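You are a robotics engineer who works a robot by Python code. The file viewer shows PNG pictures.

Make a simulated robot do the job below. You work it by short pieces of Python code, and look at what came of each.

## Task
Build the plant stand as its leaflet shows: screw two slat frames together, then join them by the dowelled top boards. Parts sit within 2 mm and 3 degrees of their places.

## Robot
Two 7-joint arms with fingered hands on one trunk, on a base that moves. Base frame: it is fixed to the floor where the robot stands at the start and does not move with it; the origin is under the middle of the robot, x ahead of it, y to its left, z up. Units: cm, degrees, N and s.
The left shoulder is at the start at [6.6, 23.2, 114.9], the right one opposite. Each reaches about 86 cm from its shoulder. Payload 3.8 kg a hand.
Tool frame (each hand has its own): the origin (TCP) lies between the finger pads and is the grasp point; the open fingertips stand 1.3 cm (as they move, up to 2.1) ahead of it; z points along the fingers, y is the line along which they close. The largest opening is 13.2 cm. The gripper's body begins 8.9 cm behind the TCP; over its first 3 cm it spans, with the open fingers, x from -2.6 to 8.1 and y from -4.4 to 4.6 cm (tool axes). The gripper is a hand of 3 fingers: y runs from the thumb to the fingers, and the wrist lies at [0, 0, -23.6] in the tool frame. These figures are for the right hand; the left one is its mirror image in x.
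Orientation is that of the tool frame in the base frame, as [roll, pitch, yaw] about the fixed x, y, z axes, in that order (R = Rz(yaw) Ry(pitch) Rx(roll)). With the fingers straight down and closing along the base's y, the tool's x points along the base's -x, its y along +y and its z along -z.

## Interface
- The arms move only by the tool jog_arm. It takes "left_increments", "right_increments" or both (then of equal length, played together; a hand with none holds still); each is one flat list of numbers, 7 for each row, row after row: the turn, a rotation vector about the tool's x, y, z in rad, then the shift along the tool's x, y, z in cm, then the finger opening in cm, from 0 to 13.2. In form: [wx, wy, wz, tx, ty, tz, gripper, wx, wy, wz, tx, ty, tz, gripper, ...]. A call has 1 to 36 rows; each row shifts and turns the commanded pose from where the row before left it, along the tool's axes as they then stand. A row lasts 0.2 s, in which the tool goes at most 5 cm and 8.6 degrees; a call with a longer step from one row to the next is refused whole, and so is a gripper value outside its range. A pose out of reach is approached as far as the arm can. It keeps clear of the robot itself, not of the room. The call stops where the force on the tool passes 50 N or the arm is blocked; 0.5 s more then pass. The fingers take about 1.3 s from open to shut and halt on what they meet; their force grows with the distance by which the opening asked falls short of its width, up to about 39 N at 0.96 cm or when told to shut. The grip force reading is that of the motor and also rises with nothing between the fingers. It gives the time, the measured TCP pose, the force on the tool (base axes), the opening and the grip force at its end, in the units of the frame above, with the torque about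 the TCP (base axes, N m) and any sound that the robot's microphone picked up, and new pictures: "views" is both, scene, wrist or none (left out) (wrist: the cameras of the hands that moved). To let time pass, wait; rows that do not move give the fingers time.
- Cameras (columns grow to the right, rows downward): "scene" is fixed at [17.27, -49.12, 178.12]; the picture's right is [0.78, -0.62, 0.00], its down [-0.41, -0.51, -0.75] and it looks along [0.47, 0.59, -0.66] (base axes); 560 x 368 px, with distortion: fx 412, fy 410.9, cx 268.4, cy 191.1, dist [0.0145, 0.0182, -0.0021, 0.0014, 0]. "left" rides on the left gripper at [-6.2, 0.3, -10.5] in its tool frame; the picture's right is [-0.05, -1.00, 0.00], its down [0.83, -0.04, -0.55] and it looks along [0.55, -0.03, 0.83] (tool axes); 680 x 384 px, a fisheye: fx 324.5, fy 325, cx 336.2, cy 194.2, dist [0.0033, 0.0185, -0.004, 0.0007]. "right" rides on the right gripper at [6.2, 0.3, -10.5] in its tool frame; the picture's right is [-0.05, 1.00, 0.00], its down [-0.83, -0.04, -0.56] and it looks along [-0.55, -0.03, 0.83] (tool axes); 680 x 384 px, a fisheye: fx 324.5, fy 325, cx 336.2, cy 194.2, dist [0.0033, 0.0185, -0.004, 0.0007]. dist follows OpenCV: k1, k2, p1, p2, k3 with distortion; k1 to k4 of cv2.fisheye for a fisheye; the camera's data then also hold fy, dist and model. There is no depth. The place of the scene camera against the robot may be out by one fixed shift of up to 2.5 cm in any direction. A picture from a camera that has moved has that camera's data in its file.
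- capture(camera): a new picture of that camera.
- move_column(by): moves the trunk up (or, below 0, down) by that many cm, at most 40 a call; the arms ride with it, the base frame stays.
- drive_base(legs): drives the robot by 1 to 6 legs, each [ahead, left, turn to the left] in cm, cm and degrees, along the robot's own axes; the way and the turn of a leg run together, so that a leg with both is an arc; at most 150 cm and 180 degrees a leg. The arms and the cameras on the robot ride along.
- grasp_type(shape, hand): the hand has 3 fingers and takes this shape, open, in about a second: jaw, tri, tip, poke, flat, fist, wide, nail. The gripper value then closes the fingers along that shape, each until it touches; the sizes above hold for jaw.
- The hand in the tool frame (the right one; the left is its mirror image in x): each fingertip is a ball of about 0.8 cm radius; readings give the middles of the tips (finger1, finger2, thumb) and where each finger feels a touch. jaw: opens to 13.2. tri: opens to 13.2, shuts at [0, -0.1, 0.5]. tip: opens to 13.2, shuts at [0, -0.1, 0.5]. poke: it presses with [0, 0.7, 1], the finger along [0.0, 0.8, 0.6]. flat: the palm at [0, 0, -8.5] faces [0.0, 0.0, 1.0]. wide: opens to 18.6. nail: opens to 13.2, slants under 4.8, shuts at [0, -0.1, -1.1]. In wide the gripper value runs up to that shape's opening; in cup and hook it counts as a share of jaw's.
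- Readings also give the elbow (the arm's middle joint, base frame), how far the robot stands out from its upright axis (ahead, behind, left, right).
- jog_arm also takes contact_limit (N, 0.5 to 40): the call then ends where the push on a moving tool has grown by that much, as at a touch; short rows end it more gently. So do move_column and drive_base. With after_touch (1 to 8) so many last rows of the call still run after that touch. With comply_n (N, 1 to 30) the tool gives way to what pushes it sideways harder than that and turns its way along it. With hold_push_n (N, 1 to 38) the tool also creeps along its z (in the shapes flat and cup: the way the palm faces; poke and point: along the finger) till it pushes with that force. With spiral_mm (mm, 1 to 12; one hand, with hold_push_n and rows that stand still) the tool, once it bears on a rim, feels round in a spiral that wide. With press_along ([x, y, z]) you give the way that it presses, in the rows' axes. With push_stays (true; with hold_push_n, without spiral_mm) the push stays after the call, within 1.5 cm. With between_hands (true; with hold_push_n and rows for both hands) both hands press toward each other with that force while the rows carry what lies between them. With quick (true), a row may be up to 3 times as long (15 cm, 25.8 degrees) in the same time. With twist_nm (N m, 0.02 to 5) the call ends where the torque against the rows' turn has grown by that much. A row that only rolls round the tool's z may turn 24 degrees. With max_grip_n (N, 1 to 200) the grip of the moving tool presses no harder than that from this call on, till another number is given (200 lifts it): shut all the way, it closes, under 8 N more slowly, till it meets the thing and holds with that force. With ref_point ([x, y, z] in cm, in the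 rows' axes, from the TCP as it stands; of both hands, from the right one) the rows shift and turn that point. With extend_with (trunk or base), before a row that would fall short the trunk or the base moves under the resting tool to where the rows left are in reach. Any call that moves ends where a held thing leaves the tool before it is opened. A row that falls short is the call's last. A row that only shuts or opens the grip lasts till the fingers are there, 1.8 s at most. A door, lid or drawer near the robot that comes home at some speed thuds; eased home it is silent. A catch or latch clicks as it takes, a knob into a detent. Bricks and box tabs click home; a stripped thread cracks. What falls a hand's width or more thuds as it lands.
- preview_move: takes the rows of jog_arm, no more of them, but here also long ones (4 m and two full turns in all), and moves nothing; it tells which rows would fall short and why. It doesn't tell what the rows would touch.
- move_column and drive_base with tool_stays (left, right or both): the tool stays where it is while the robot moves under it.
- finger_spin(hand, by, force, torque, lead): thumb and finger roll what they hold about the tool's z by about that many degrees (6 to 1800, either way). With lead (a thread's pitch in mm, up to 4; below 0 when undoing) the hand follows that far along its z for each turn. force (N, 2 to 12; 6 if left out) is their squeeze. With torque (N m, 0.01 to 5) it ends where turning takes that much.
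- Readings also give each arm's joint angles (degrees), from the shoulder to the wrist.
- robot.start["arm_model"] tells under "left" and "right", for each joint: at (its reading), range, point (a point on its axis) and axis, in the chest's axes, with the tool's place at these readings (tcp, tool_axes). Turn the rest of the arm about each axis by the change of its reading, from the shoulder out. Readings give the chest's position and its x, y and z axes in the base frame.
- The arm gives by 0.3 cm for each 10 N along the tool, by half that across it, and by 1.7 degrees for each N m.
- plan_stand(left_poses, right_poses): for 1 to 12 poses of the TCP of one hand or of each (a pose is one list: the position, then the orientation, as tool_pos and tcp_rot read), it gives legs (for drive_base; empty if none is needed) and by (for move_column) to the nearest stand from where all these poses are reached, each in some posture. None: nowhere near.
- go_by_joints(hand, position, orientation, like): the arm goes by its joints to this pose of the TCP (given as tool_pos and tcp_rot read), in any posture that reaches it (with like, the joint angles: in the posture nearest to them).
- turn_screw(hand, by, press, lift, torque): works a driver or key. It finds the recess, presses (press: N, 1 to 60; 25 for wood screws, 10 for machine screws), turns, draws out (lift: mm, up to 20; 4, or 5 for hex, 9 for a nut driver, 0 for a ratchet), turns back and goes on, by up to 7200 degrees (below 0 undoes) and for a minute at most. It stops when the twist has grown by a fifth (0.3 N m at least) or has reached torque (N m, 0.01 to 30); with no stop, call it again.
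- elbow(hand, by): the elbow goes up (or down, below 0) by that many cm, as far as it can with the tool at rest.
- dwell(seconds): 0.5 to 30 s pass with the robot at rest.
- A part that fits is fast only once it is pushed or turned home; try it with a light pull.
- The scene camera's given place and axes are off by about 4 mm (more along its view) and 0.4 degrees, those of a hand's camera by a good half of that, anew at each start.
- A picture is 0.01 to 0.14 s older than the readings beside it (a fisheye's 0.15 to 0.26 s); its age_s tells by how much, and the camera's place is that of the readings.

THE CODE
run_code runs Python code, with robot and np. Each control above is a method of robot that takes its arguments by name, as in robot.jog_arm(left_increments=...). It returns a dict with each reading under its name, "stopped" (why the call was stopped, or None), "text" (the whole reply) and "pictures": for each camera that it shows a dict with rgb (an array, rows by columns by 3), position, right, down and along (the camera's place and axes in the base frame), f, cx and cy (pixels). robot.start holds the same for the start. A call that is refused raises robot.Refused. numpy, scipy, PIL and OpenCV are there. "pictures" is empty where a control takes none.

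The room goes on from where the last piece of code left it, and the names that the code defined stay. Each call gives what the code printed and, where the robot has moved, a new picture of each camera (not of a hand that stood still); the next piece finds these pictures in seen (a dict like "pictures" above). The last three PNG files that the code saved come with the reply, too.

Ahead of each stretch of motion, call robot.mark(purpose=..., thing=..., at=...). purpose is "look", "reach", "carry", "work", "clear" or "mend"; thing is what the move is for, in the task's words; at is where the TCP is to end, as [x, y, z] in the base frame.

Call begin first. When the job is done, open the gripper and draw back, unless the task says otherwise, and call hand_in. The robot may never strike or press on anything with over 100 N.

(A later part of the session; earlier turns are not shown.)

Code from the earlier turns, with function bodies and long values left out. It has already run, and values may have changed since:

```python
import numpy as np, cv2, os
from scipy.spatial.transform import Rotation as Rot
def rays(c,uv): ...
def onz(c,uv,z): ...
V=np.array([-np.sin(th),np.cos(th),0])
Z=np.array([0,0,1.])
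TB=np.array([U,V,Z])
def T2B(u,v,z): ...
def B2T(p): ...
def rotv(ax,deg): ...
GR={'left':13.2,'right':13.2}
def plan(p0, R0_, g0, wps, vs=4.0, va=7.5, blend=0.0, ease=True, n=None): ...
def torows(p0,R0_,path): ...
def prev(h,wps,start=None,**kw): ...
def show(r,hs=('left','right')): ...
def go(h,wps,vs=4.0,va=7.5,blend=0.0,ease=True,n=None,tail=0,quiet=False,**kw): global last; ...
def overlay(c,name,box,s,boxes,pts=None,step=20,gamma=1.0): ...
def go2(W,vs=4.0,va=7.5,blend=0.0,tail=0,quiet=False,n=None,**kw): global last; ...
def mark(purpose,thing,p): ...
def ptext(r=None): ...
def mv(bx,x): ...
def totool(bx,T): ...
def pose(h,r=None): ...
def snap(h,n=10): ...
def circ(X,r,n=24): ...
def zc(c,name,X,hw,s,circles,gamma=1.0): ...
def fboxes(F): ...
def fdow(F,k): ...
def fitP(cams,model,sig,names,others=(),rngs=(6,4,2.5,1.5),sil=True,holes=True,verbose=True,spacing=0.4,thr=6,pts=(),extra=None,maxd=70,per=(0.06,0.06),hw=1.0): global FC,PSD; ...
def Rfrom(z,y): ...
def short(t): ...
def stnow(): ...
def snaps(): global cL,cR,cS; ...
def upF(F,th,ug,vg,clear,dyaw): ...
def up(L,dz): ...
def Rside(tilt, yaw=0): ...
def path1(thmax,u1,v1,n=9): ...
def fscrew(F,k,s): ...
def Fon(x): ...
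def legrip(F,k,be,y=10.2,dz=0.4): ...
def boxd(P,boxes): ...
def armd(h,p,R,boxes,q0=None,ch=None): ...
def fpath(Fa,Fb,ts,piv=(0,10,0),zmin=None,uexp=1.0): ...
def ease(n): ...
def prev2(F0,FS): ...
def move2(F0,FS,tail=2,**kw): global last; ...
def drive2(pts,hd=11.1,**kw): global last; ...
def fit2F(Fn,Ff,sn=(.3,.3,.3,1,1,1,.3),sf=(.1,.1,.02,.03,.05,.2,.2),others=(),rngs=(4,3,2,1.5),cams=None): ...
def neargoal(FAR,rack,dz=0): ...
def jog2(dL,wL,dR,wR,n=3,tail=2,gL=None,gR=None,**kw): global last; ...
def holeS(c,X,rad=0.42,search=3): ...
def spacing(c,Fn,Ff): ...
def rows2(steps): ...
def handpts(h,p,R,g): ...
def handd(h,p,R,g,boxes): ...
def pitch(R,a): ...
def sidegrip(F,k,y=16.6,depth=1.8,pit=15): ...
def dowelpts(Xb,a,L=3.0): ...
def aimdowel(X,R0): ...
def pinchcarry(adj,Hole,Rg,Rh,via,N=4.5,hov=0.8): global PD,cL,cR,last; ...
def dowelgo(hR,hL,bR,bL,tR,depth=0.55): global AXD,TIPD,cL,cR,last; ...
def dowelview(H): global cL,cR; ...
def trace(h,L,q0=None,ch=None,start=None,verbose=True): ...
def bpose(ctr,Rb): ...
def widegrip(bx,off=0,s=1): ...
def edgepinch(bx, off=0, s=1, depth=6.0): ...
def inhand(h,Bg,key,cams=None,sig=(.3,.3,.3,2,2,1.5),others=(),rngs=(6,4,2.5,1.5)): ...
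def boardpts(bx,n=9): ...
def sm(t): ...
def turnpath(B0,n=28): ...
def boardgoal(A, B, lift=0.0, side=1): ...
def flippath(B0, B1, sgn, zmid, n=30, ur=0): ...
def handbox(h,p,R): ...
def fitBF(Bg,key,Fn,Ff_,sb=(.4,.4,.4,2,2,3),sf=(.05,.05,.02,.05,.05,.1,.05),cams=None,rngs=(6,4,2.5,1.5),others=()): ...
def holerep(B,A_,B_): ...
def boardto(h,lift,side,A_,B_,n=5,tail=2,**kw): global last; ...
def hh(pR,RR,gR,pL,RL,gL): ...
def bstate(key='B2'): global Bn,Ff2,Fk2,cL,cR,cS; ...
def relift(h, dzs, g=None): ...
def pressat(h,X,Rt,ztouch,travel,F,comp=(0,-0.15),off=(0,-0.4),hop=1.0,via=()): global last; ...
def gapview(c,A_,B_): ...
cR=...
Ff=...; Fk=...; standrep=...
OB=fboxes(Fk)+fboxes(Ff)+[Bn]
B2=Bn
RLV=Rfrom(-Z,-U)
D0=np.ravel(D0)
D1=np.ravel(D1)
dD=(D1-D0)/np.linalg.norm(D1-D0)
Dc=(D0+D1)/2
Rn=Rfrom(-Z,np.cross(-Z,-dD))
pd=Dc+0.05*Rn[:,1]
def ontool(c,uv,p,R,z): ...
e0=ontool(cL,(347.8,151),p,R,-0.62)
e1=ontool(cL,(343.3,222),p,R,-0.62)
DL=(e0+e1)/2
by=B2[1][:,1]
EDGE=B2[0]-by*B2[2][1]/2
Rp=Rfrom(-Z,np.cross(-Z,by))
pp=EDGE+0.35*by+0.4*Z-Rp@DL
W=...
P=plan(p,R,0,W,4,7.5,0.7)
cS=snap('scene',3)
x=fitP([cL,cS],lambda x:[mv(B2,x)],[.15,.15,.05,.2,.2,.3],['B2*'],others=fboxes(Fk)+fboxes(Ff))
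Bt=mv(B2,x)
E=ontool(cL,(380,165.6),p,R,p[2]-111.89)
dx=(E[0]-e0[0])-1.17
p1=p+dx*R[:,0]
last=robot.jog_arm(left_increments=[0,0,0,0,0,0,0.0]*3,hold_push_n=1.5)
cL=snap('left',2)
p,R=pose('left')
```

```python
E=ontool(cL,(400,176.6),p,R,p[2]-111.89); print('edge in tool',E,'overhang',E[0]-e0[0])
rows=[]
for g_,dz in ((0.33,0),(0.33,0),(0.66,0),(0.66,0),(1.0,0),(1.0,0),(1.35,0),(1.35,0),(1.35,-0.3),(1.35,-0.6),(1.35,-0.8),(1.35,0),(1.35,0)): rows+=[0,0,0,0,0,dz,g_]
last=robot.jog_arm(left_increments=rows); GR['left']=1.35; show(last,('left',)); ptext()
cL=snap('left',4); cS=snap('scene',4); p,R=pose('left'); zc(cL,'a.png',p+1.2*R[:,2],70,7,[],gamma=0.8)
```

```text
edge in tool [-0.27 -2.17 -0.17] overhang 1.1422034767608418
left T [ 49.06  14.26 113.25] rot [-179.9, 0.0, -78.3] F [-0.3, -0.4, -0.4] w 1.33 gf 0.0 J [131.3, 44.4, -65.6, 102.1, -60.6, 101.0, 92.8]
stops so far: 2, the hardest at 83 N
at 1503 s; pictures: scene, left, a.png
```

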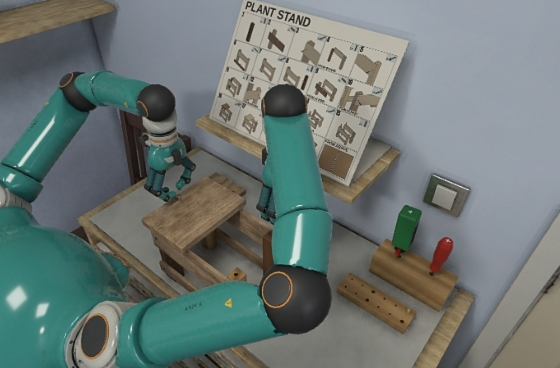

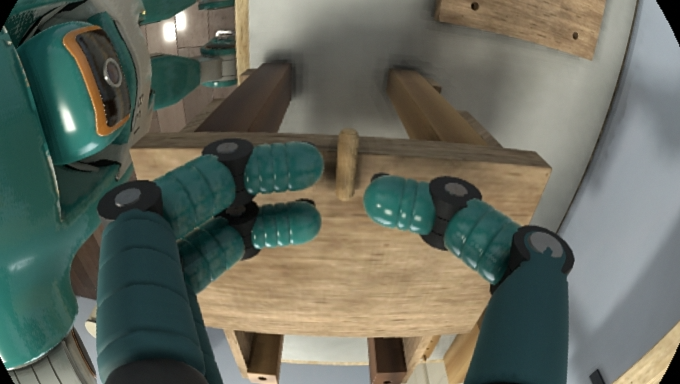

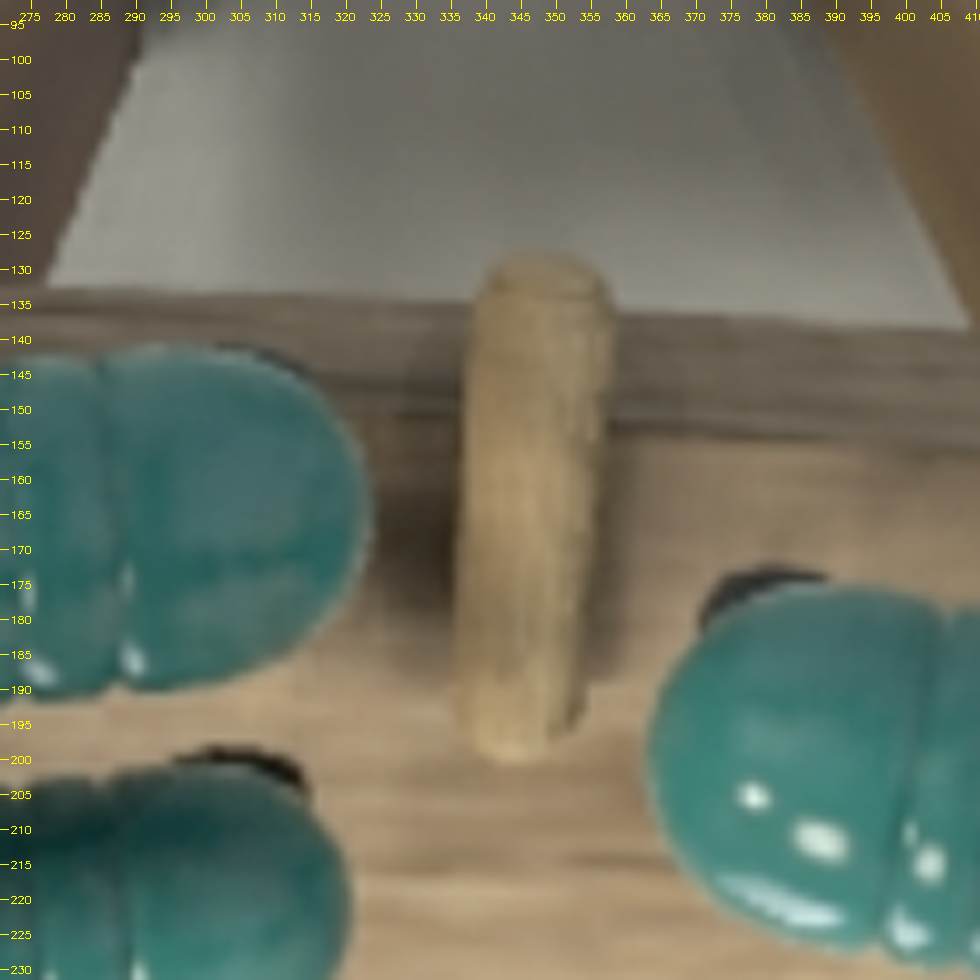

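```python
De=np.ravel(onz(cL,[(348.2,131.4)],112.29)); Df=np.ravel(onz(cL,[(343.8,196.3)],112.29)); dz_=(Df-De)/np.linalg.norm(Df-De)
Eg=np.ravel(onz(cL,[(365,153.6)],111.89)); print(B2T(De),B2T(Df),np.linalg.norm(Df-De),'overhang',(Eg-De)@dz_)
sd=np.cross(dz_,Z)   # about -U
Rhor=Rfrom(dz_,0.62*Z+0.78*sd); print((TB@Rhor).round(2))
PINL=np.array([-0.575,0.08,0.0])
ppre=De-Rhor@PINL-3.5*dz_
pL,RL=pose('left'); pR,RR=pose('right')
Rview=Rfrom(V*np.cos(np.radians(12))-Z*np.sin(np.radians(12)),-Z)
WL=[(pL+T2B(0,2.5,1.5),RL,1.35),(ppre+T2B(0,1.5,1.5),Rot.from_matrix([RL,Rhor,Rhor]).mean().as_matrix(),1.35),(ppre,Rhor,1.35)]
WR=[(T2B(50,-21,117),Rot.from_matrix([RR,Rview]).mean().as_matrix(),5),(T2B(45.5,-20,110.5),Rview,5)]
DB=[((De+Df)/2,Rhor,np.array([.8,.8,3]))]
print([handd('left',q[0],q[1],1.35,OB+DB) for q in plan(pL,RL,1,WL,blend=0.6)],[handd('right',*q,OB) for q in plan(pR,RR,2.5,WR,blend=1)])
print(short(prev('left',WL+[(ppre+3.5*dz_,Rhor,1)])),short(prev('right',WR))); trace('right',[w[:2] for w in WR])
```

```text
[ 49.28  15.7  112.29] [ 49.33  12.74 112.29] 2.9521126821882624 overhang 1.1022987518164582
[[ 0.62 -0.78  0.02]
 [ 0.01 -0.01 -1.  ]
 [ 0.78  0.62  0.  ]]
[0.65, 1.33, 1.41, 1.51, 1.68, 1.92, 2.2, 2.54, 2.92, 3.34, 3.74, 3.69, 3.31, 2.87, 2.56, 2.35] [8.94, 8.75, 8.67, 8.78, 8.9, 8.84, 8.85, 8.99, 8.86, 8.39, 7.92, 7.53, 7.25, 7.05, 6.83, 6.39, 6.17]
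ok ok
  r [ 50. -21. 117.] q [124. 124. -79. 110. -38.  82. -19.] err 0.0 elbow [ 16. -40. 123.]
  r [ 45.5 -20.  110.5] q [ 111.  123. -107.  104.    1.   87. -104.] err 0.0 elbow [ 17. -40. 122.]
at 1503 s; pictures: scene
```

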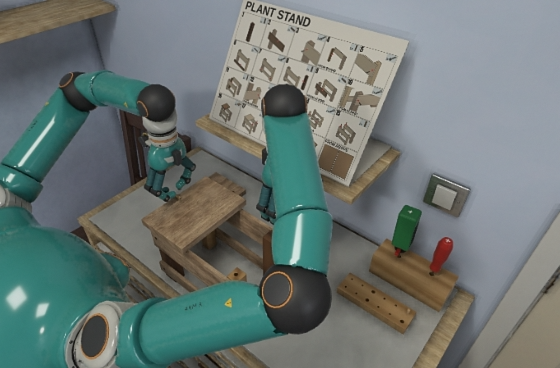

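```python
mark('mend','dowel',De)
go2({'left':WL,'right':WR},blend=0.7)
last=robot.grasp_type(shape='tip',hand='left'); GR['left']=13.2
p2=De-Rhor@PINL-2.0*dz_
go('left',[(p2,Rhor,1.6)],n=7,tail=2); print(last['left_fingertips'])
snaps()
Bn,Fk,Ff=fitBF(B2,'B2',Fk,Ff,sb=(.2,.2,.1,1,1,1),sf=(.2,.2,.03,.1,.6,.6,.4)); standrep(Bn,Fk,Ff)
zc(cL,'a.png',De,70,7,dowelpts(De,dz_),gamma=0.8); zc(cR,'b.png',De,25,16,dowelpts(De,dz_),gamma=0.8)
```

```text
left T [ 49.6   19.33 112.72] rot [90.1, -51.5, 11.6] F [0.8, -0.5, -0.6] w 1.33 gf 0.1 J [53.3, 80.0, -28.6, 131.0, -15.8, 29.4, 53.1]
  err [-0.02  0.05  0.05] 0.46 t 1506.9
right T [ 45.6  -20.06 110.48] rot [-101.9, -0.2, 11.0] F [-0.7, 0.5, 0.0] w 4.96 gf 0.1 J [140.9, 127.2, -128.9, 103.2, -7.5, 87.2, -95.7]
  err [0.04 0.01 0.07] 0.25 t 1506.9
left T [ 49.65  17.79 112.63] rot [90.0, -51.5, 12.5] F [0.5, 0.3, -0.3] w 2.09 gf 4.8 J [57.0, 78.7, -32.4, 132.2, -17.9, 25.2, 55.0]
  err [0.04 0.04 0.01] 0.41 t 1510.2
[[-1.21, 1.75, 0.48], [1.24, 1.73, 0.56], [0.02, -2.34, 0.5]]
fit [('right', 292, 0.21, 0.97), ('left', 272, 0.15, 0.98), ('scene', 728, 0.13, 0.94)] holes []
 x [ 0.02 -0.01  0.03  0.04 -0.03 -0.11  0.1  -0.02 -0.01 -0.01  0.01  0.12 -0.09  0.12  0.03 -0.05 -0.07  0.01 -0.19 -0.05] sd [0.05 0.05 0.02 0.09 0.11 0.23 0.04 0.04 0.02 0.07 0.07 0.05 0.14 0.04 0.05 0.02 0.06 0.1  0.07 0.15] cam [-0.07 -0.02  0.02  0.01 -0.04 -0.   -0.11  0.02  0.13 -0.03  0.   -0.03 -0.01 -0.01  0.    0.01 -0.   -0.  ]
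ctr [ 49.33   7.76 111.02] rpy [-179.84   -0.17    0.38] hole-dowel near [ 0.01  0.14 -0.02] far [-0.12  0.01  0.07] spacing 13.11
feet [42.88  0.66 90.2 ]  fx [0.007, -1.0, -0.0] fy [0.0, -0.0, 1.0] fz [-1.0, -0.007, 0.0] rack 0.65
feet [55.73  0.74 90.17]  fx [0.014, 1.0, -0.002] fy [0.001, 0.002, 1.0] fz [1.0, -0.014, -0.001] rack -0.36
right [ 42.97 -11.36 110.17] [ 55.58 -11.14 110.16] 12.62
at 1510 s; pictures: scene, right, left, a.png, b.png
```

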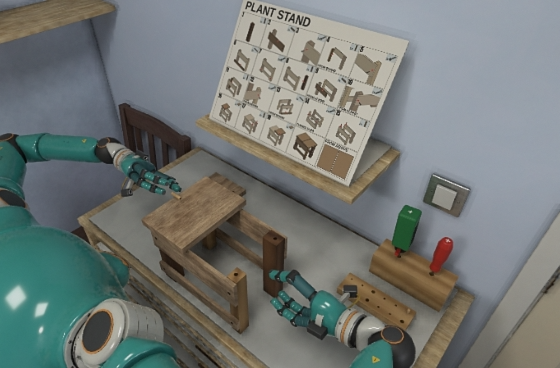

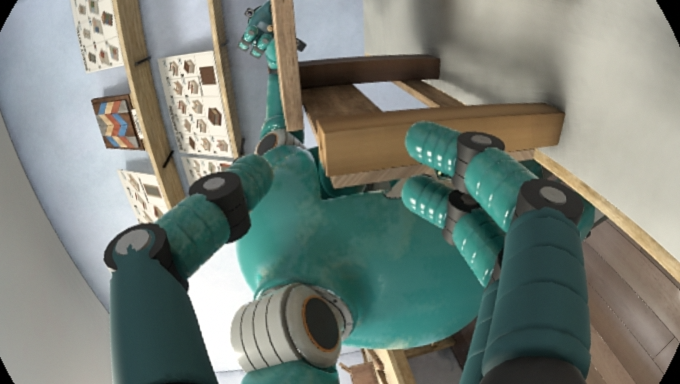

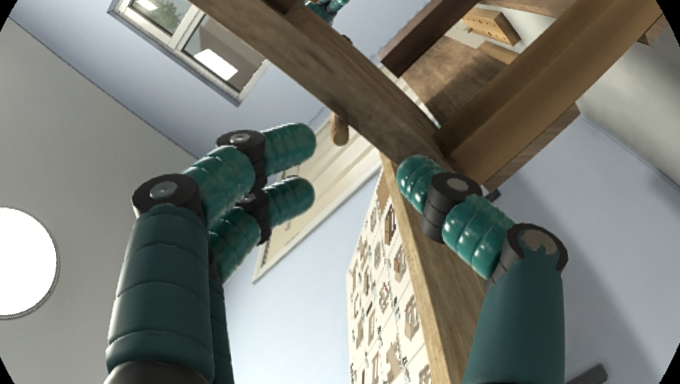

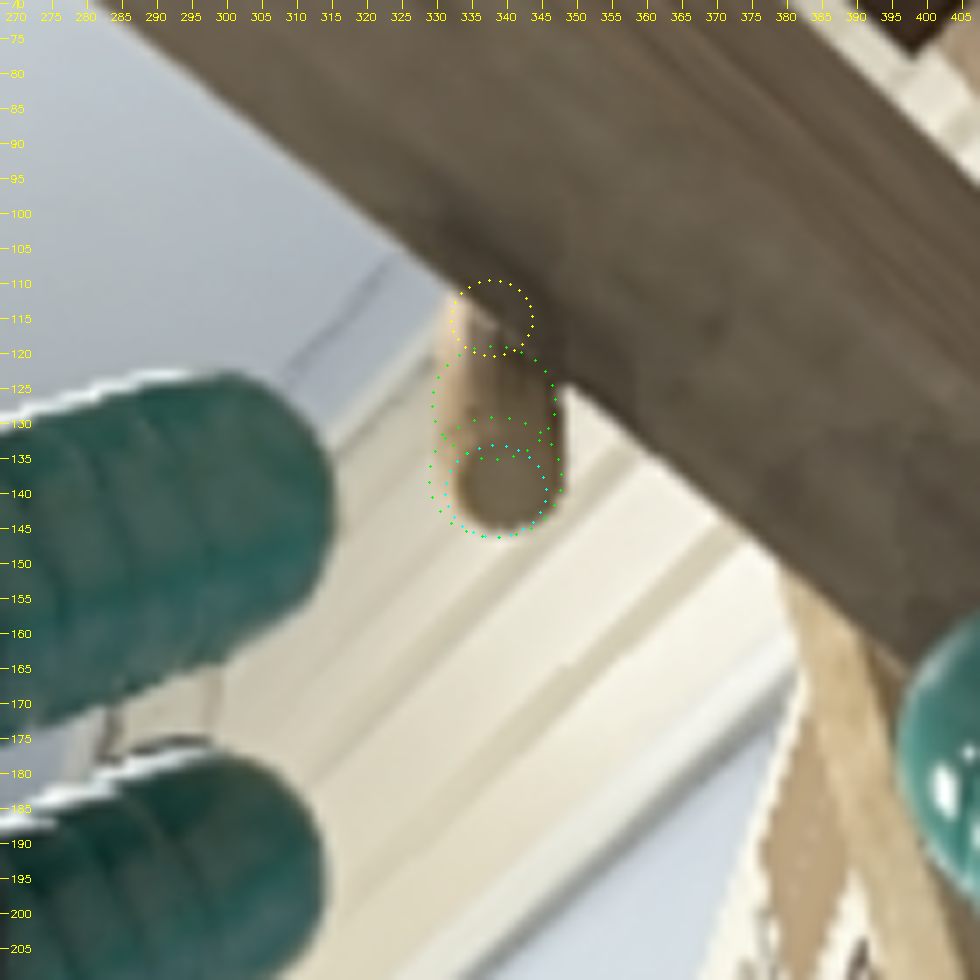

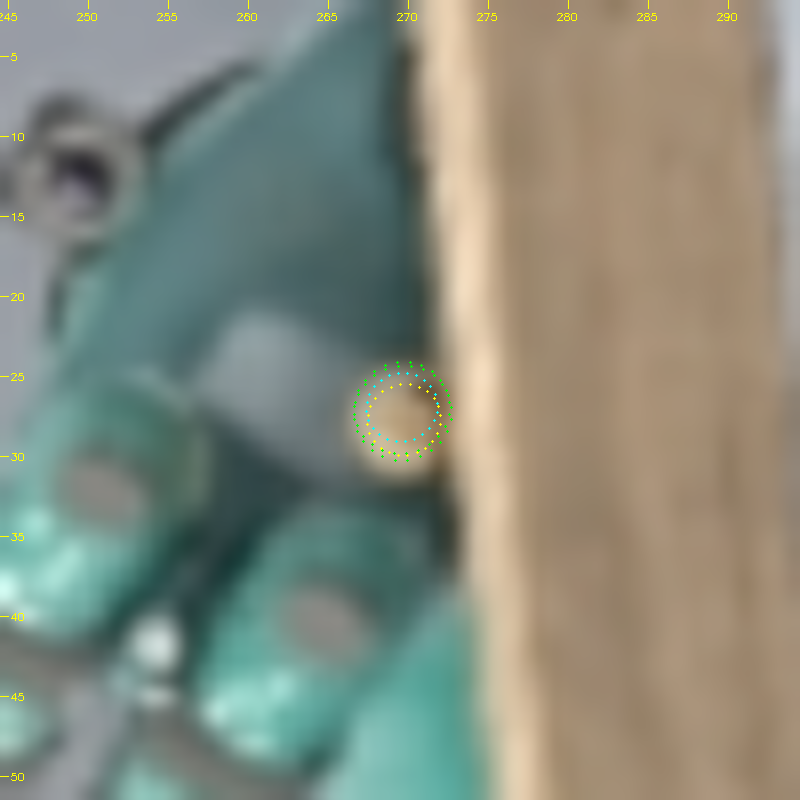

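```python
pL,RL=pose('left')
# refine the end from the left picture, on the plane of the end
d=rays(cL,(339.0,138.8))[0]; o=cL['position']; De2=o+d*((De-o)@dz_)/(d@dz_); print(B2T(De2-De))
Rhor2=Rfrom(dz_,0.52*Z+0.854*sd)
pin=De2+0.08*Z-Rhor2@np.array([-0.6,0.0,0.12])
pR,RR=pose('right')
PL=plan(pL,RL,1.6,[(pin-1.0*dz_,Rhor2,0.95)],n=5)+[(pin-1.0*dz_,Rhor2,0.95)]*3
PR=plan(pR,RR,5,[(pR+3*Z,RR,5)],n=6); PR+=[PR[-1]]*2
last=robot.jog_arm(left_increments=torows(pL,RL,PL),right_increments=torows(pR,RR,PR),max_grip_n=30); GR['left']=0.95; show(last); print(last['left_fingertips'])
cL=snap('left',4); cR=snap('right',4); p,R=pose('left'); print('end in tool',R.T@(De2-p))
zc(cL,'a.png',De2,60,8,dowelpts(De2,dz_)[:2]+[(last['left_fingertips'][0]@R.T+p+0*circ(De2,0.1),(255,0,0))],gamma=0.8)
Bn,Fk,Ff=fitBF(Bn,'B2',Fk,Ff,sb=(.1,.1,.05,.3,.3,.3),sf=(.1,.1,.03,.1,.2,.2,.1)); HD=fdow(Fk,'G')
zc(cR,'b.png',HD,30,12,[(circ(HD,0.41),(255,0,0))],gamma=0.8)
```

```text
[-0.01 -0.   -0.05]
left T [ 49.35  16.71 112.8 ] rot [89.8, -58.6, 12.1] F [-0.1, 0.1, 0.8] w 0.9 gf 0.1 J [58.7, 76.9, -33.4, 132.5, -21.8, 24.0, 51.6]
right T [ 45.48 -19.96 113.44] rot [-102.0, -0.2, 10.9] F [0.3, -0.2, -0.1] w 4.96 gf 0.0 J [141.0, 127.6, -123.5, 103.1, -6.8, 88.2, -90.3]
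[[-1.24, 1.23, 0.52], [1.18, 1.27, 0.67], [0.03, -1.44, 0.43]]
end in tool [-0.68 -0.14  1.04]
fit [('right', 303, 0.2, 0.95), ('left', 238, 0.12, 0.97), ('scene', 732, 0.14, 0.94)] holes []
 x [-0.01  0.03 -0.02 -0.07  0.09  0.03 -0.04  0.02 -0.01  0.04  0.02  0.01  0.   -0.05 -0.   -0.03  0.01  0.07 -0.03  0.02] sd [0.04 0.04 0.02 0.07 0.09 0.18 0.03 0.04 0.02 0.07 0.06 0.05 0.08 0.04 0.04 0.02 0.06 0.09 0.07 0.08] cam [-0.12 -0.04 -0.01  0.02 -0.04 -0.02  0.03 -0.01  0.14 -0.05  0.03  0.02 -0.03 -0.   -0.    0.   -0.02  0.  ]
at 1512 s; pictures: scene, right, left, a.png, b.png
```

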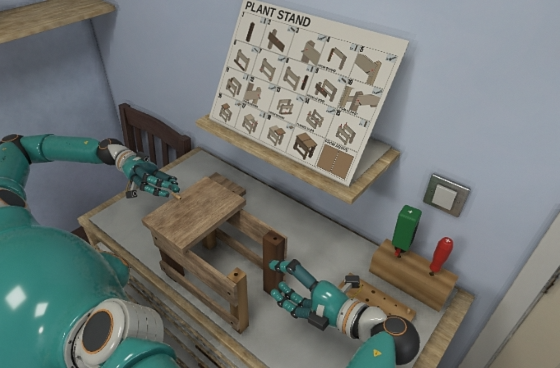

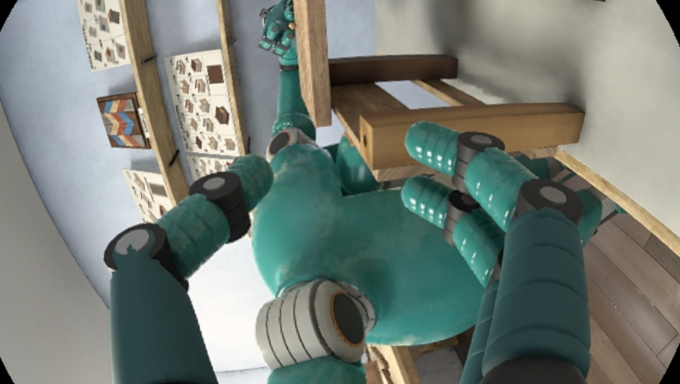

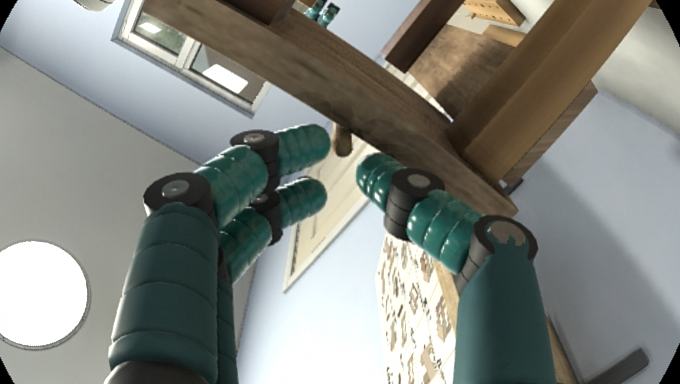

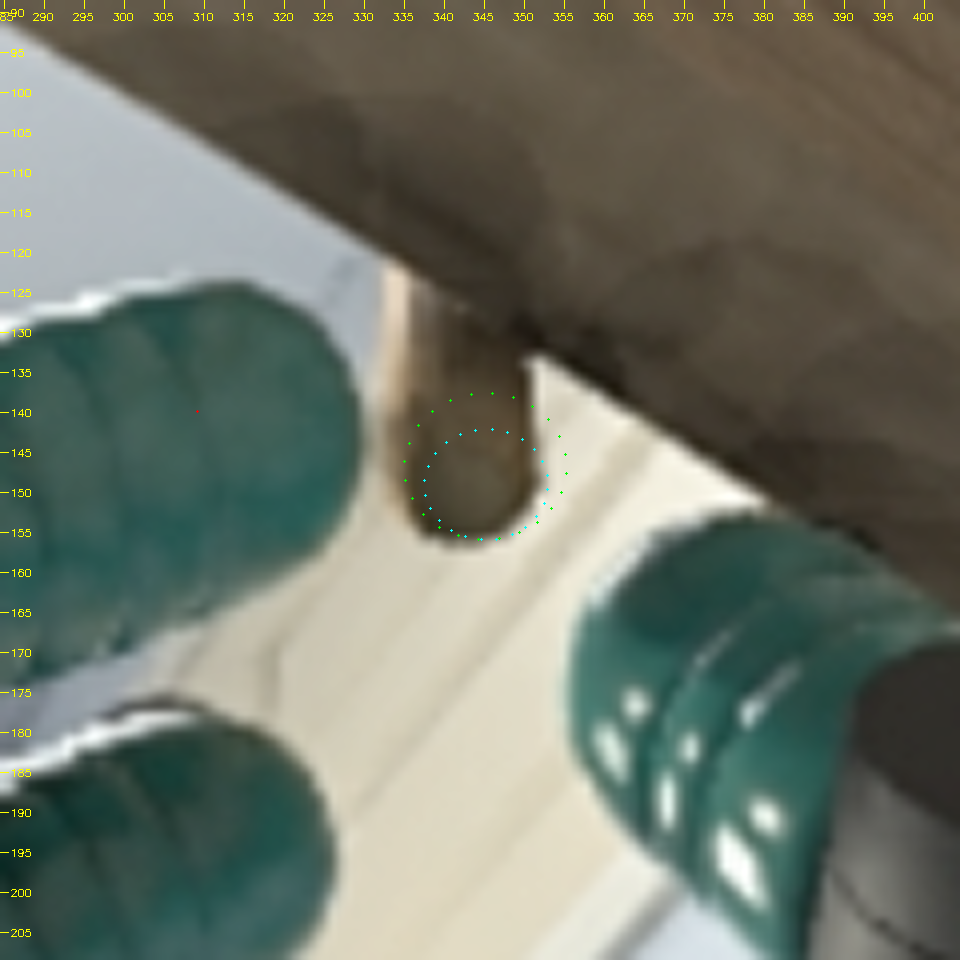

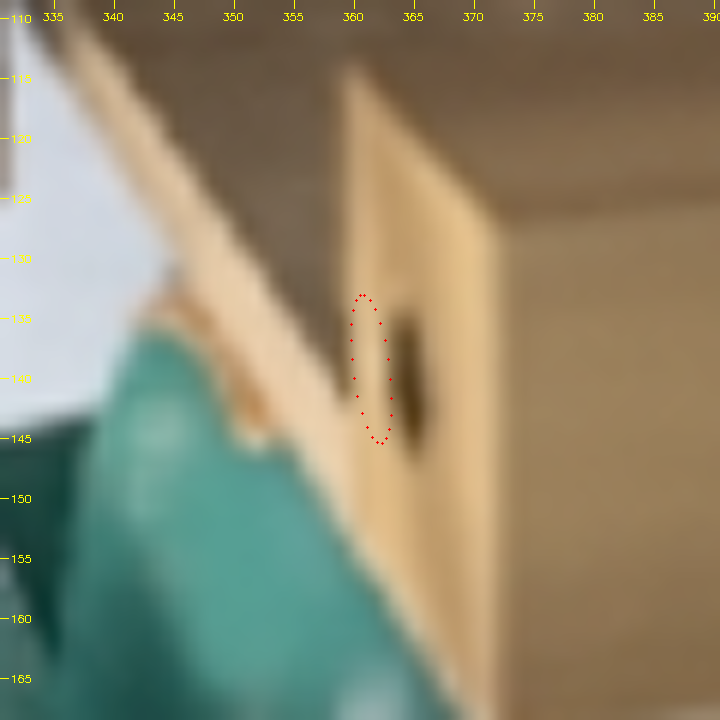

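```python
rows=[]
for dz in (0.3,0.25,0.2,0.12,0.1,0.1,0,0): rows+=[0,0,0,0,0,dz,0.95]
last=robot.jog_arm(left_increments=rows,contact_limit=2.0); show(last,('left',)); ptext(); print(last['left_fingertips'])
cL=snap('left',4); p,R=pose('left'); print('end in tool',R.T@(De2-p))
zc(cL,'a.png',De2,50,9,dowelpts(De2,dz_)[:2],gamma=0.7)
def carryplan(p,R,Hole,Rh,tipoff,vias,hov=0.8):
    ph=Hole+hov*Z-Rh@np.array(tipoff)
    path=[(p+T2B(*d),R,0.0) for d in ((0,0.05,0.35),(0,0.15,1.0))]
    path+=plan(path[-1][0],R,0.0,vias+[(ph+2.5*Z,Rh,0),(ph,Rh,0)],4.4,7.8,1.0); path+=[path[-1]]*2
    return path
Rm1=Rot.from_matrix([R,R,RLV]).mean().as_matrix()
PATH=carryplan(p,R,HD,RLV,(-0.54,0.08,2.95),[(T2B(48,13,117.5),Rm1,0),(T2B(44,-4,118.5),RLV,0)])
print(len(PATH),short(robot.preview_move(left_increments=torows(p,R,PATH))['text']))
OB=fboxes(Fk)+fboxes(Ff)+[Bn]
print([round(boxd(q[0]+q[1]@np.array([-.54,.08,3.0]),OB),1) for q in PATH]); print([handd('left',*q,OB) for q in PATH]); print(min(hh(*pose('right'),5,*q) for q in PATH))
```

```text
STOPPED stopped in row 5 (left hand): the force on the tool changed by as much as was asked; the commanded pose now lies on the row's line, as far along as the tool got
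left T [ 49.57  16.06 112.78] rot [89.8, -58.6, 12.1] F [0.1, -1.3, 0.0] w 0.9 gf 0.1 J [60.4, 76.3, -35.2, 132.6, -22.7, 22.9, 52.3]
stops so far: 2, the hardest at 83 N
stopped in row 5 (left hand): the force on the tool changed by as much as was asked; the commanded pose now lies on the row's line, as far along as the tool got
[[-1.24, 1.23, 0.52], [1.18, 1.27, 0.67], [-0.05, -1.38, 0.46]]
end in tool [-0.64 -0.07  0.34]
21 ok
[0.9, 1.5, 1.8, 2.3, 2.9, 3.5, 3.7, 3.7, 3.5, 3.4, 3.4, 3.3, 3.4, 4.0, 5.0, 5.8, 4.1, 2.4, 0.8, 0.8, 0.8]
[0.4, 0.92, 1.09, 1.65, 2.55, 3.39, 3.9, 4.07, 4.18, 4.31, 4.45, 4.62, 4.8, 5.06, 5.74, 7.02, 5.42, 4.11, 2.44, 2.44, 2.44]
5.07
at 1513 s; pictures: scene, left, a.png
```

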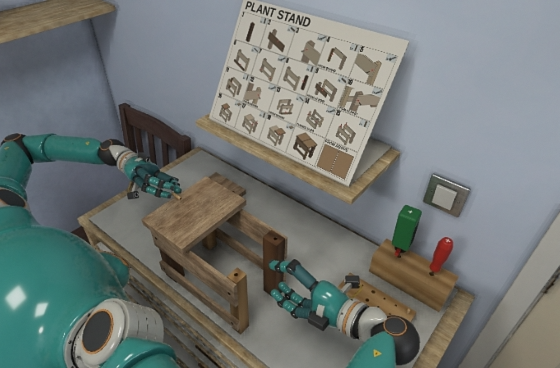

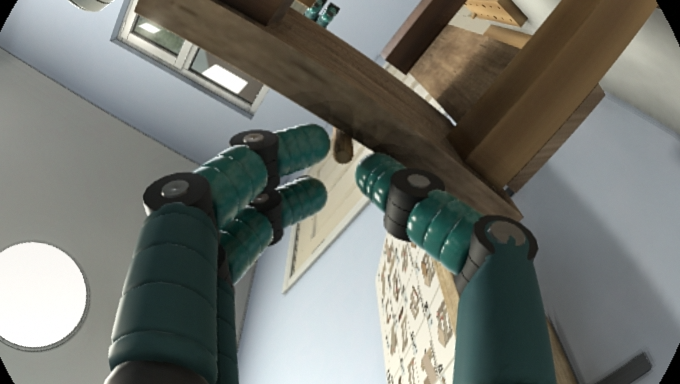

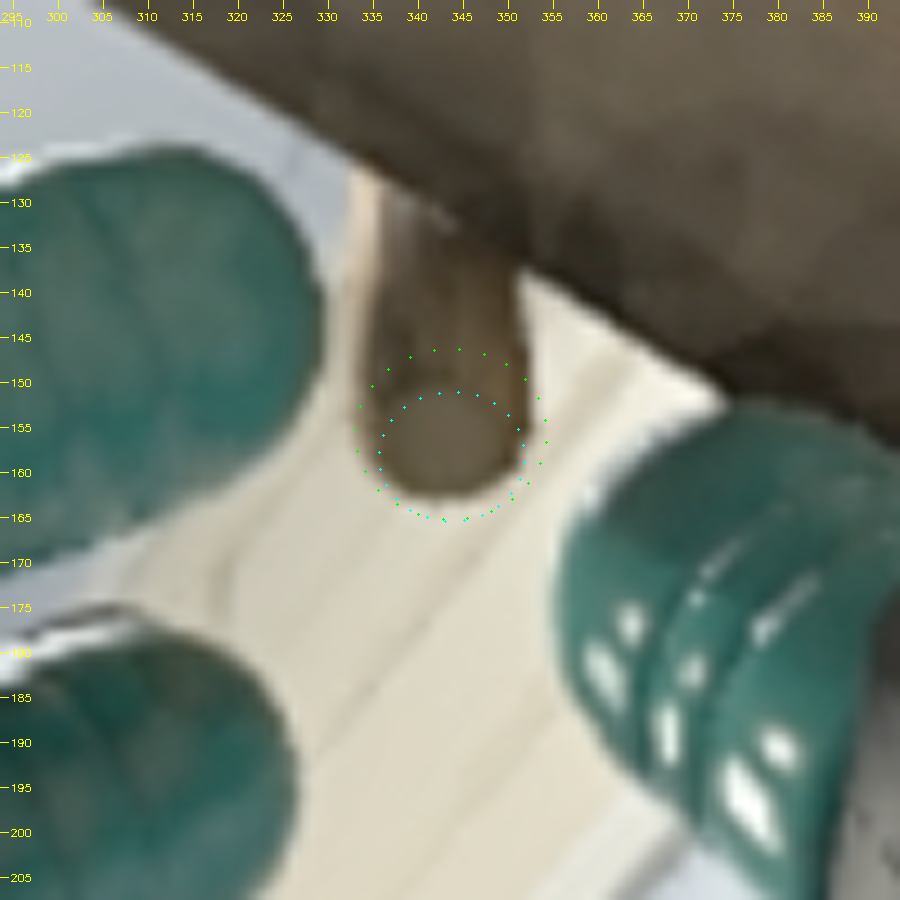

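```python
rows=[]
for dz in (0.12,0.12,0.08,0,0,0,0): rows+=[0,0,0,0,0,dz,0.95]
last=robot.jog_arm(left_increments=rows); show(last,('left',)); ptext(); print(last['left_fingertips'],last.get('left_mean force'))
cL=snap('left',4); p,R=pose('left'); print('end in tool',R.T@(De2-p))
zc(cL,'a.png',De2,50,9,dowelpts(De2,dz_)[:2],gamma=0.7)
x=fitP([cL],lambda x:[mv(Bn,x)],[.15,.15,.15,.1,.1,.1],['B2*'],others=OB[:-1],per=(1e-3,0.06)); print(totool(mv(Bn,x),(p,R))[0]-R.T@Bn[1][:,1]*Bn[2][1]/2+R.T@Z*0.87)
```

```text
left T [ 49.58  15.94 112.68] rot [89.9, -58.6, 12.1] F [0.3, 3.1, 0.0] w 0.94 gf 0.1 J [61.1, 76.1, -35.9, 132.7, -23.1, 22.3, 52.7]
left_touch: [-, -, [-0.59, -1.61, 1.55]]
stops so far: 2, the hardest at 83 N
[[-1.24, 1.23, 0.52], [1.18, 1.27, 0.67], [-0.05, -1.38, 0.46]] [-0.46, 2.96, -0.59]
end in tool [-0.65 -0.05  0.24]
fit [('left', 63, 0.11, 1.0)] holes []
 x [-0.06  0.   -0.12 -0.02  0.02 -0.  ] sd [0.04 0.04 0.02 0.07 0.07 0.1 ] cam [-0.    0.    0.   -0.   -0.    0.01]
[-1.1  -0.24  1.34]
at 1515 s; pictures: scene, a.png
```

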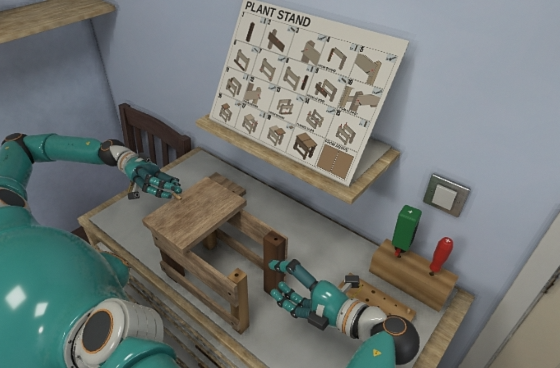

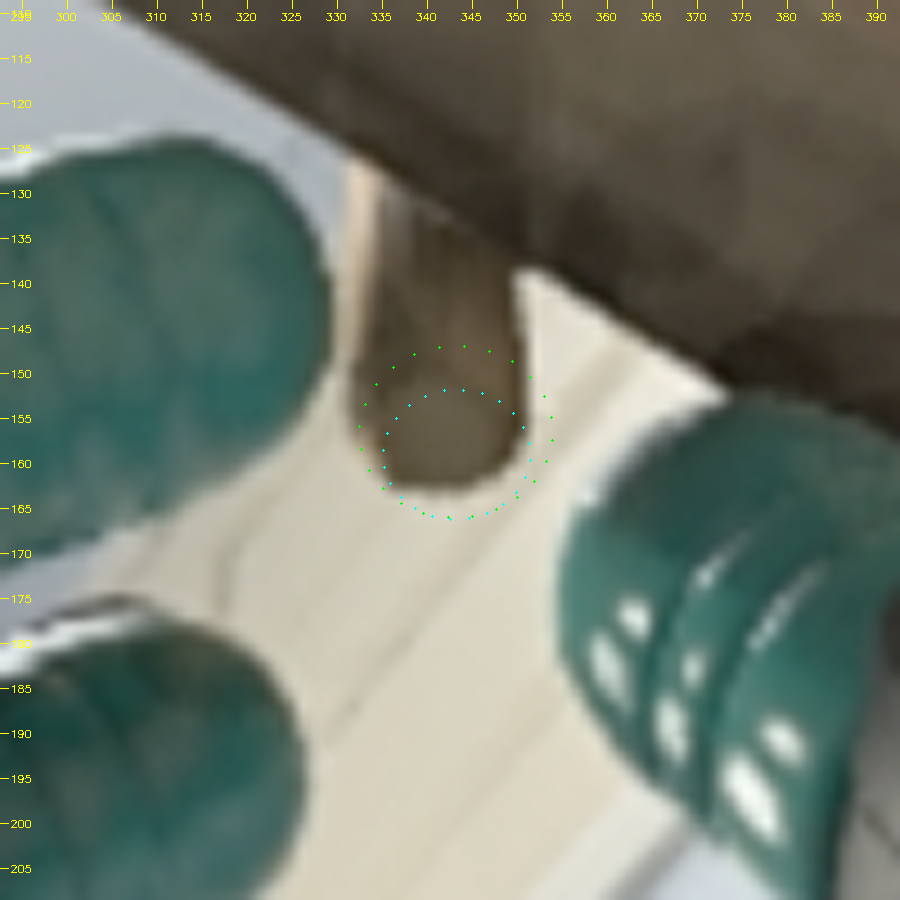

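```python
p,R=pose('left')
d=rays(cL,(341.3,156.3))[0]; o=cL['position']; De3=o+d*((De-o)@dz_-0.05)/(d@dz_)*1.0
De3=o+d*(((De+0.05*dz_)-o)@dz_)/(d@dz_); print(B2T(De3),R.T@(De3-p))
th=np.radians(22.5); R0_=Rfrom(dz_,np.sin(th)*Z+np.cos(th)*sd)
ax=np.cross(dz_,Z); Rhor3=rotv(ax,15)@R0_; print((TB@Rhor3).round(2))
MID=np.array([-0.6,-0.06,0.49])
def pinpose(depth,e=0.11): return De3+depth*dz_+e*Z-Rhor3@MID
pc=p+0.1*dz_
P=[(p-0.15*dz_,R,0.95)]+plan(p-0.15*dz_,R,0.95,[(pinpose(-0.1),Rhor3,0.95)],n=5)+[(pinpose(-0.1),Rhor3,0.95)]*2
rows=torows(pc,R,P); t=short(robot.preview_move(left_increments=rows)['text']); print(t)
if t=='ok':
    last=robot.jog_arm(left_increments=rows); show(last,('left',)); ptext(); print(last['left_fingertips'],last.get('left_mean force'))
    cL=snap('left',4); p,R=pose('left'); print('end in tool',R.T@(De3-p),'want',Rhor3.T@(De3-pinpose(-0.1)))
    zc(cL,'a.png',De3,50,9,dowelpts(De3,dz_)[:2],gamma=0.7)
    x=fitP([cL],lambda x:[mv(Bn,x)],[.15,.15,.15,.1,.1,.1],['B2*'],others=OB[:-1],per=(1e-3,0.06))
```

```text
[ 49.16  15.64 112.2 ] [-0.74  0.02  0.29]
[[ 0.38 -0.93  0.02]
 [ 0.25  0.08 -0.97]
 [ 0.89  0.37  0.26]]
ok
left T [ 49.38  16.34 112.79] rot [55.1, -63.3, 43.9] F [0.0, 0.0, -0.7] w 0.91 gf 0.0 J [44.1, 60.1, -24.3, 130.9, -23.8, 25.7, 34.1]
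stops so far: 2, the hardest at 83 N
[[-1.24, 1.23, 0.52], [1.18, 1.27, 0.67], [-0.02, -1.32, 0.42]] [0.36, -0.07, 0.43]
end in tool [-0.73 -0.12  0.47] want [-0.72 -0.11  0.56]
fit [('left', 71, 0.1, 0.96)] holes []
 x [-0.05 -0.03 -0.12 -0.04  0.04 -0.03] sd [0.03 0.02 0.02 0.07 0.07 0.09] cam [-0.    0.    0.    0.    0.    0.02]
at 1517 s; pictures: scene, left, a.png
```

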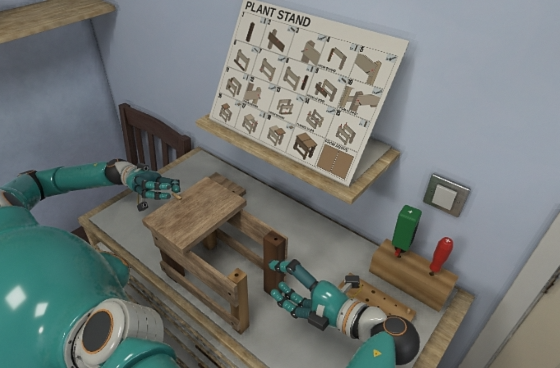

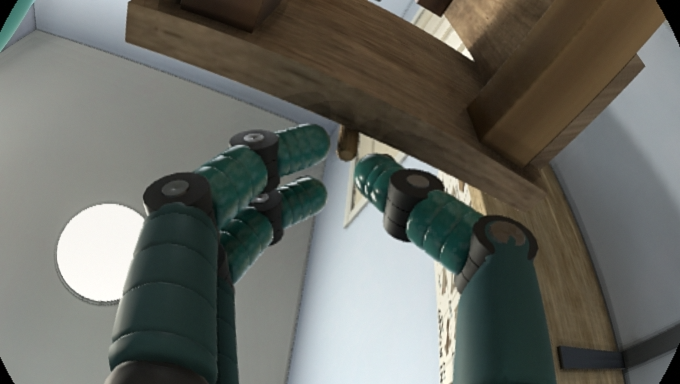

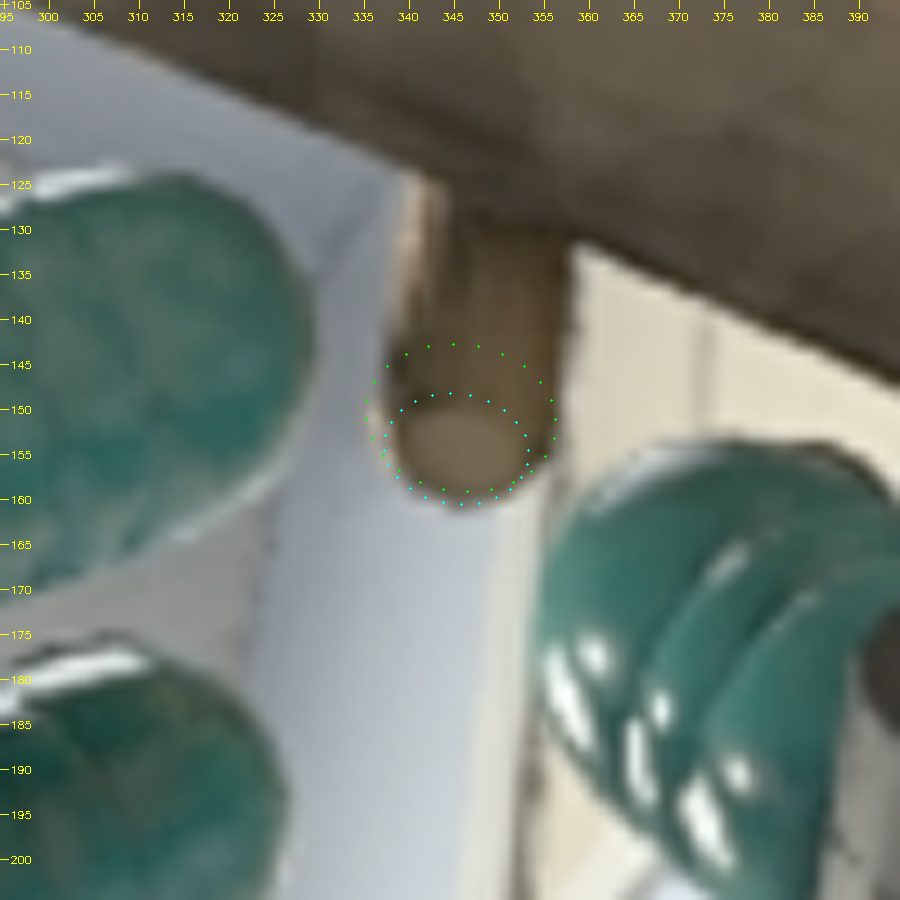

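```python
dd=R.T@dz_
rows=[]
for s in (0.15,0.15,0.1,0.07,0,0,0,0): rows+=[0,0,0,*map(float,dd*s),0.95]
last=robot.jog_arm(left_increments=rows); show(last,('left',)); ptext(); print(last['left_fingertips'],last.get('left_mean force'))
cL=snap('left',4); p,R=pose('left'); print('end in tool',R.T@(De3-p),'depth',(p+R@MID-De3)@dz_,'e',(p+R@MID-De3)@Z)
zc(cL,'a.png',De3,50,9,dowelpts(De3,dz_)[:2],gamma=0.7)
x=fitP([cL],lambda x:[mv(Bn,x)],[.15,.15,.15,.1,.1,.1],['B2*'],others=OB[:-1],per=(1e-3,0.06))
```

```text
left T [ 49.4   15.71 112.79] rot [55.2, -63.2, 43.8] F [-1.3, -0.1, -0.5] w 0.91 gf 0.1 J [45.0, 59.8, -25.3, 130.9, -24.3, 24.8, 34.3]
stops so far: 2, the hardest at 83 N
[[-1.24, 1.23, 0.52], [1.18, 1.27, 0.67], [-0.02, -1.32, 0.42]] [-0.03, 0.24, -0.08]
end in tool [-0.66 -0.06 -0.  ] depth 0.46242692597494806 e 0.18363302608790377
fit [('left', 63, 0.13, 0.98)] holes []
 x [ 0.01 -0.05 -0.1  -0.08  0.07 -0.05] sd [0.03 0.02 0.02 0.07 0.07 0.09] cam [-0.    0.    0.    0.02 -0.    0.03]
at 1518 s; pictures: scene, left, a.png
```

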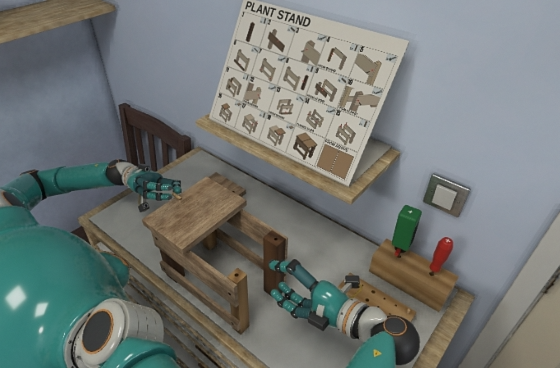

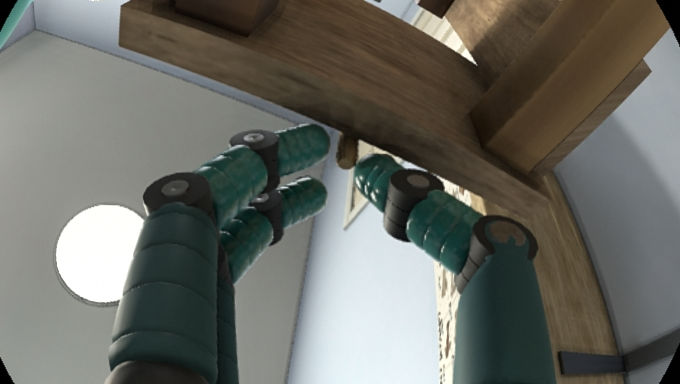

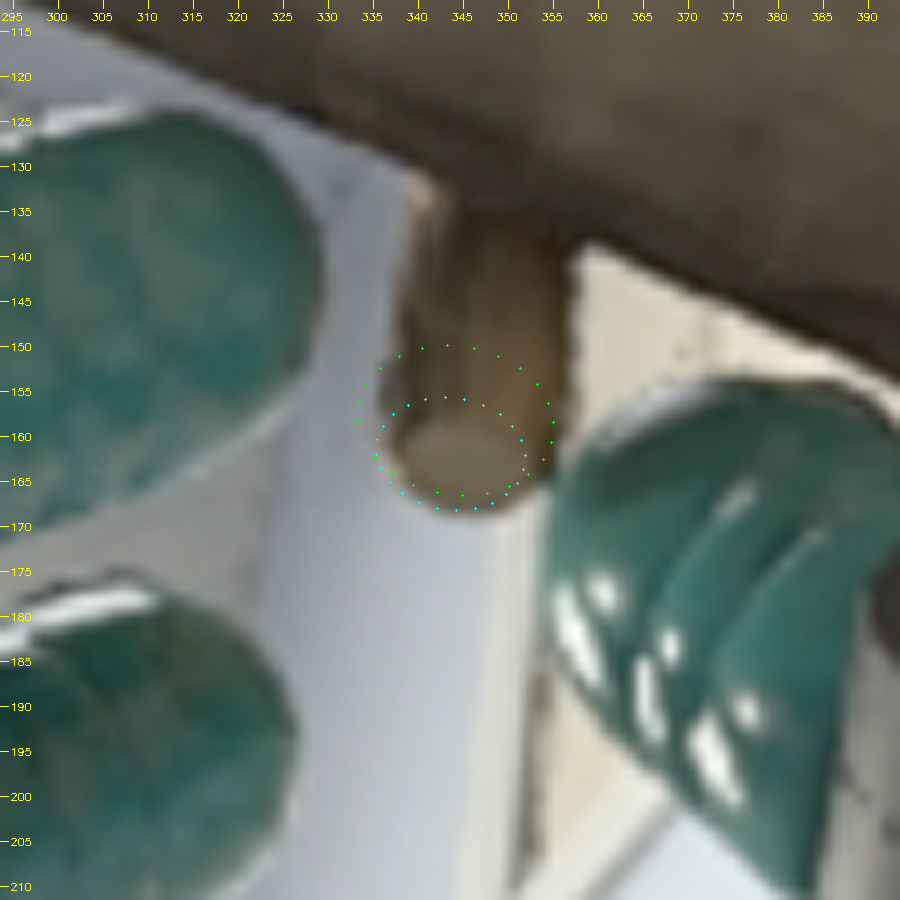

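```python
last=robot.jog_arm(left_increments=[0,0,0,-0.045,-0.05,0,0.95]*2+[0,0,0,0,0,0,0.95]*3); show(last,('left',)); ptext(); print(last['left_fingertips'],last.get('left_mean force'))
cL=snap('left',4); p,R=pose('left')
zc(cL,'a.png',De3,50,9,dowelpts(De3,dz_)[:2],gamma=0.7); print('end in tool',R.T@(De3-p))
aT=R.T@dz_; tipT=np.array([-0.63,-0.05,0.48])+2.53*aT
w=np.cross(RLV@aT,-Z); Rins=rotv(w,np.degrees(np.arcsin(np.linalg.norm(w))))@RLV; print(aT,(TB@Rins).round(2))
Rm1=Rot.from_matrix([R,R,Rins]).mean().as_matrix()
PATH=carryplan(p,R,HD,Rins,tipT,[(T2B(48,13,117.5),Rm1,0),(T2B(44,-4,118.5),Rins,0)])
print(len(PATH),short(robot.preview_move(left_increments=torows(p,R,PATH))['text']))
print([round(boxd(q[0]+q[1]@tipT,OB),1) for q in PATH]); print([handd('left',*q,OB) for q in PATH]); print(min(hh(*pose('right'),5,*q) for q in PATH))
```

```text
left T [ 49.21  15.84 112.69] rot [55.2, -63.2, 43.8] F [-0.1, 0.4, -0.1] w 0.99 gf 0.1 J [44.8, 59.8, -25.3, 130.9, -24.3, 24.9, 34.1]
left_touch: [-, -, [-0.54, -1.84, 1.3]]
stops so far: 2, the hardest at 83 N
[[-1.24, 1.23, 0.52], [1.18, 1.27, 0.67], [0.04, -1.35, 0.39]] [0.06, 0.29, 0.29]
end in tool [-0.59 -0.08  0.07]
[-0.24 -0.1   0.97] [[ 0.01 -1.   -0.1 ]
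 [-0.97  0.01 -0.24]
 [ 0.24  0.1  -0.97]]
20 ok
[0.8, 1.4, 1.7, 2.2, 2.9, 3.5, 3.6, 3.5, 3.3, 3.3, 3.2, 3.2, 3.7, 4.7, 5.8, 4.2, 2.5, 0.8, 0.8, 0.8]
[0.04, 0.61, 0.89, 1.61, 2.59, 3.43, 3.88, 4.0, 4.12, 4.25, 4.4, 4.58, 4.8, 5.47, 6.79, 5.71, 4.16, 2.45, 2.45, 2.45]
5.23
at 1520 s; pictures: scene, a.png
```

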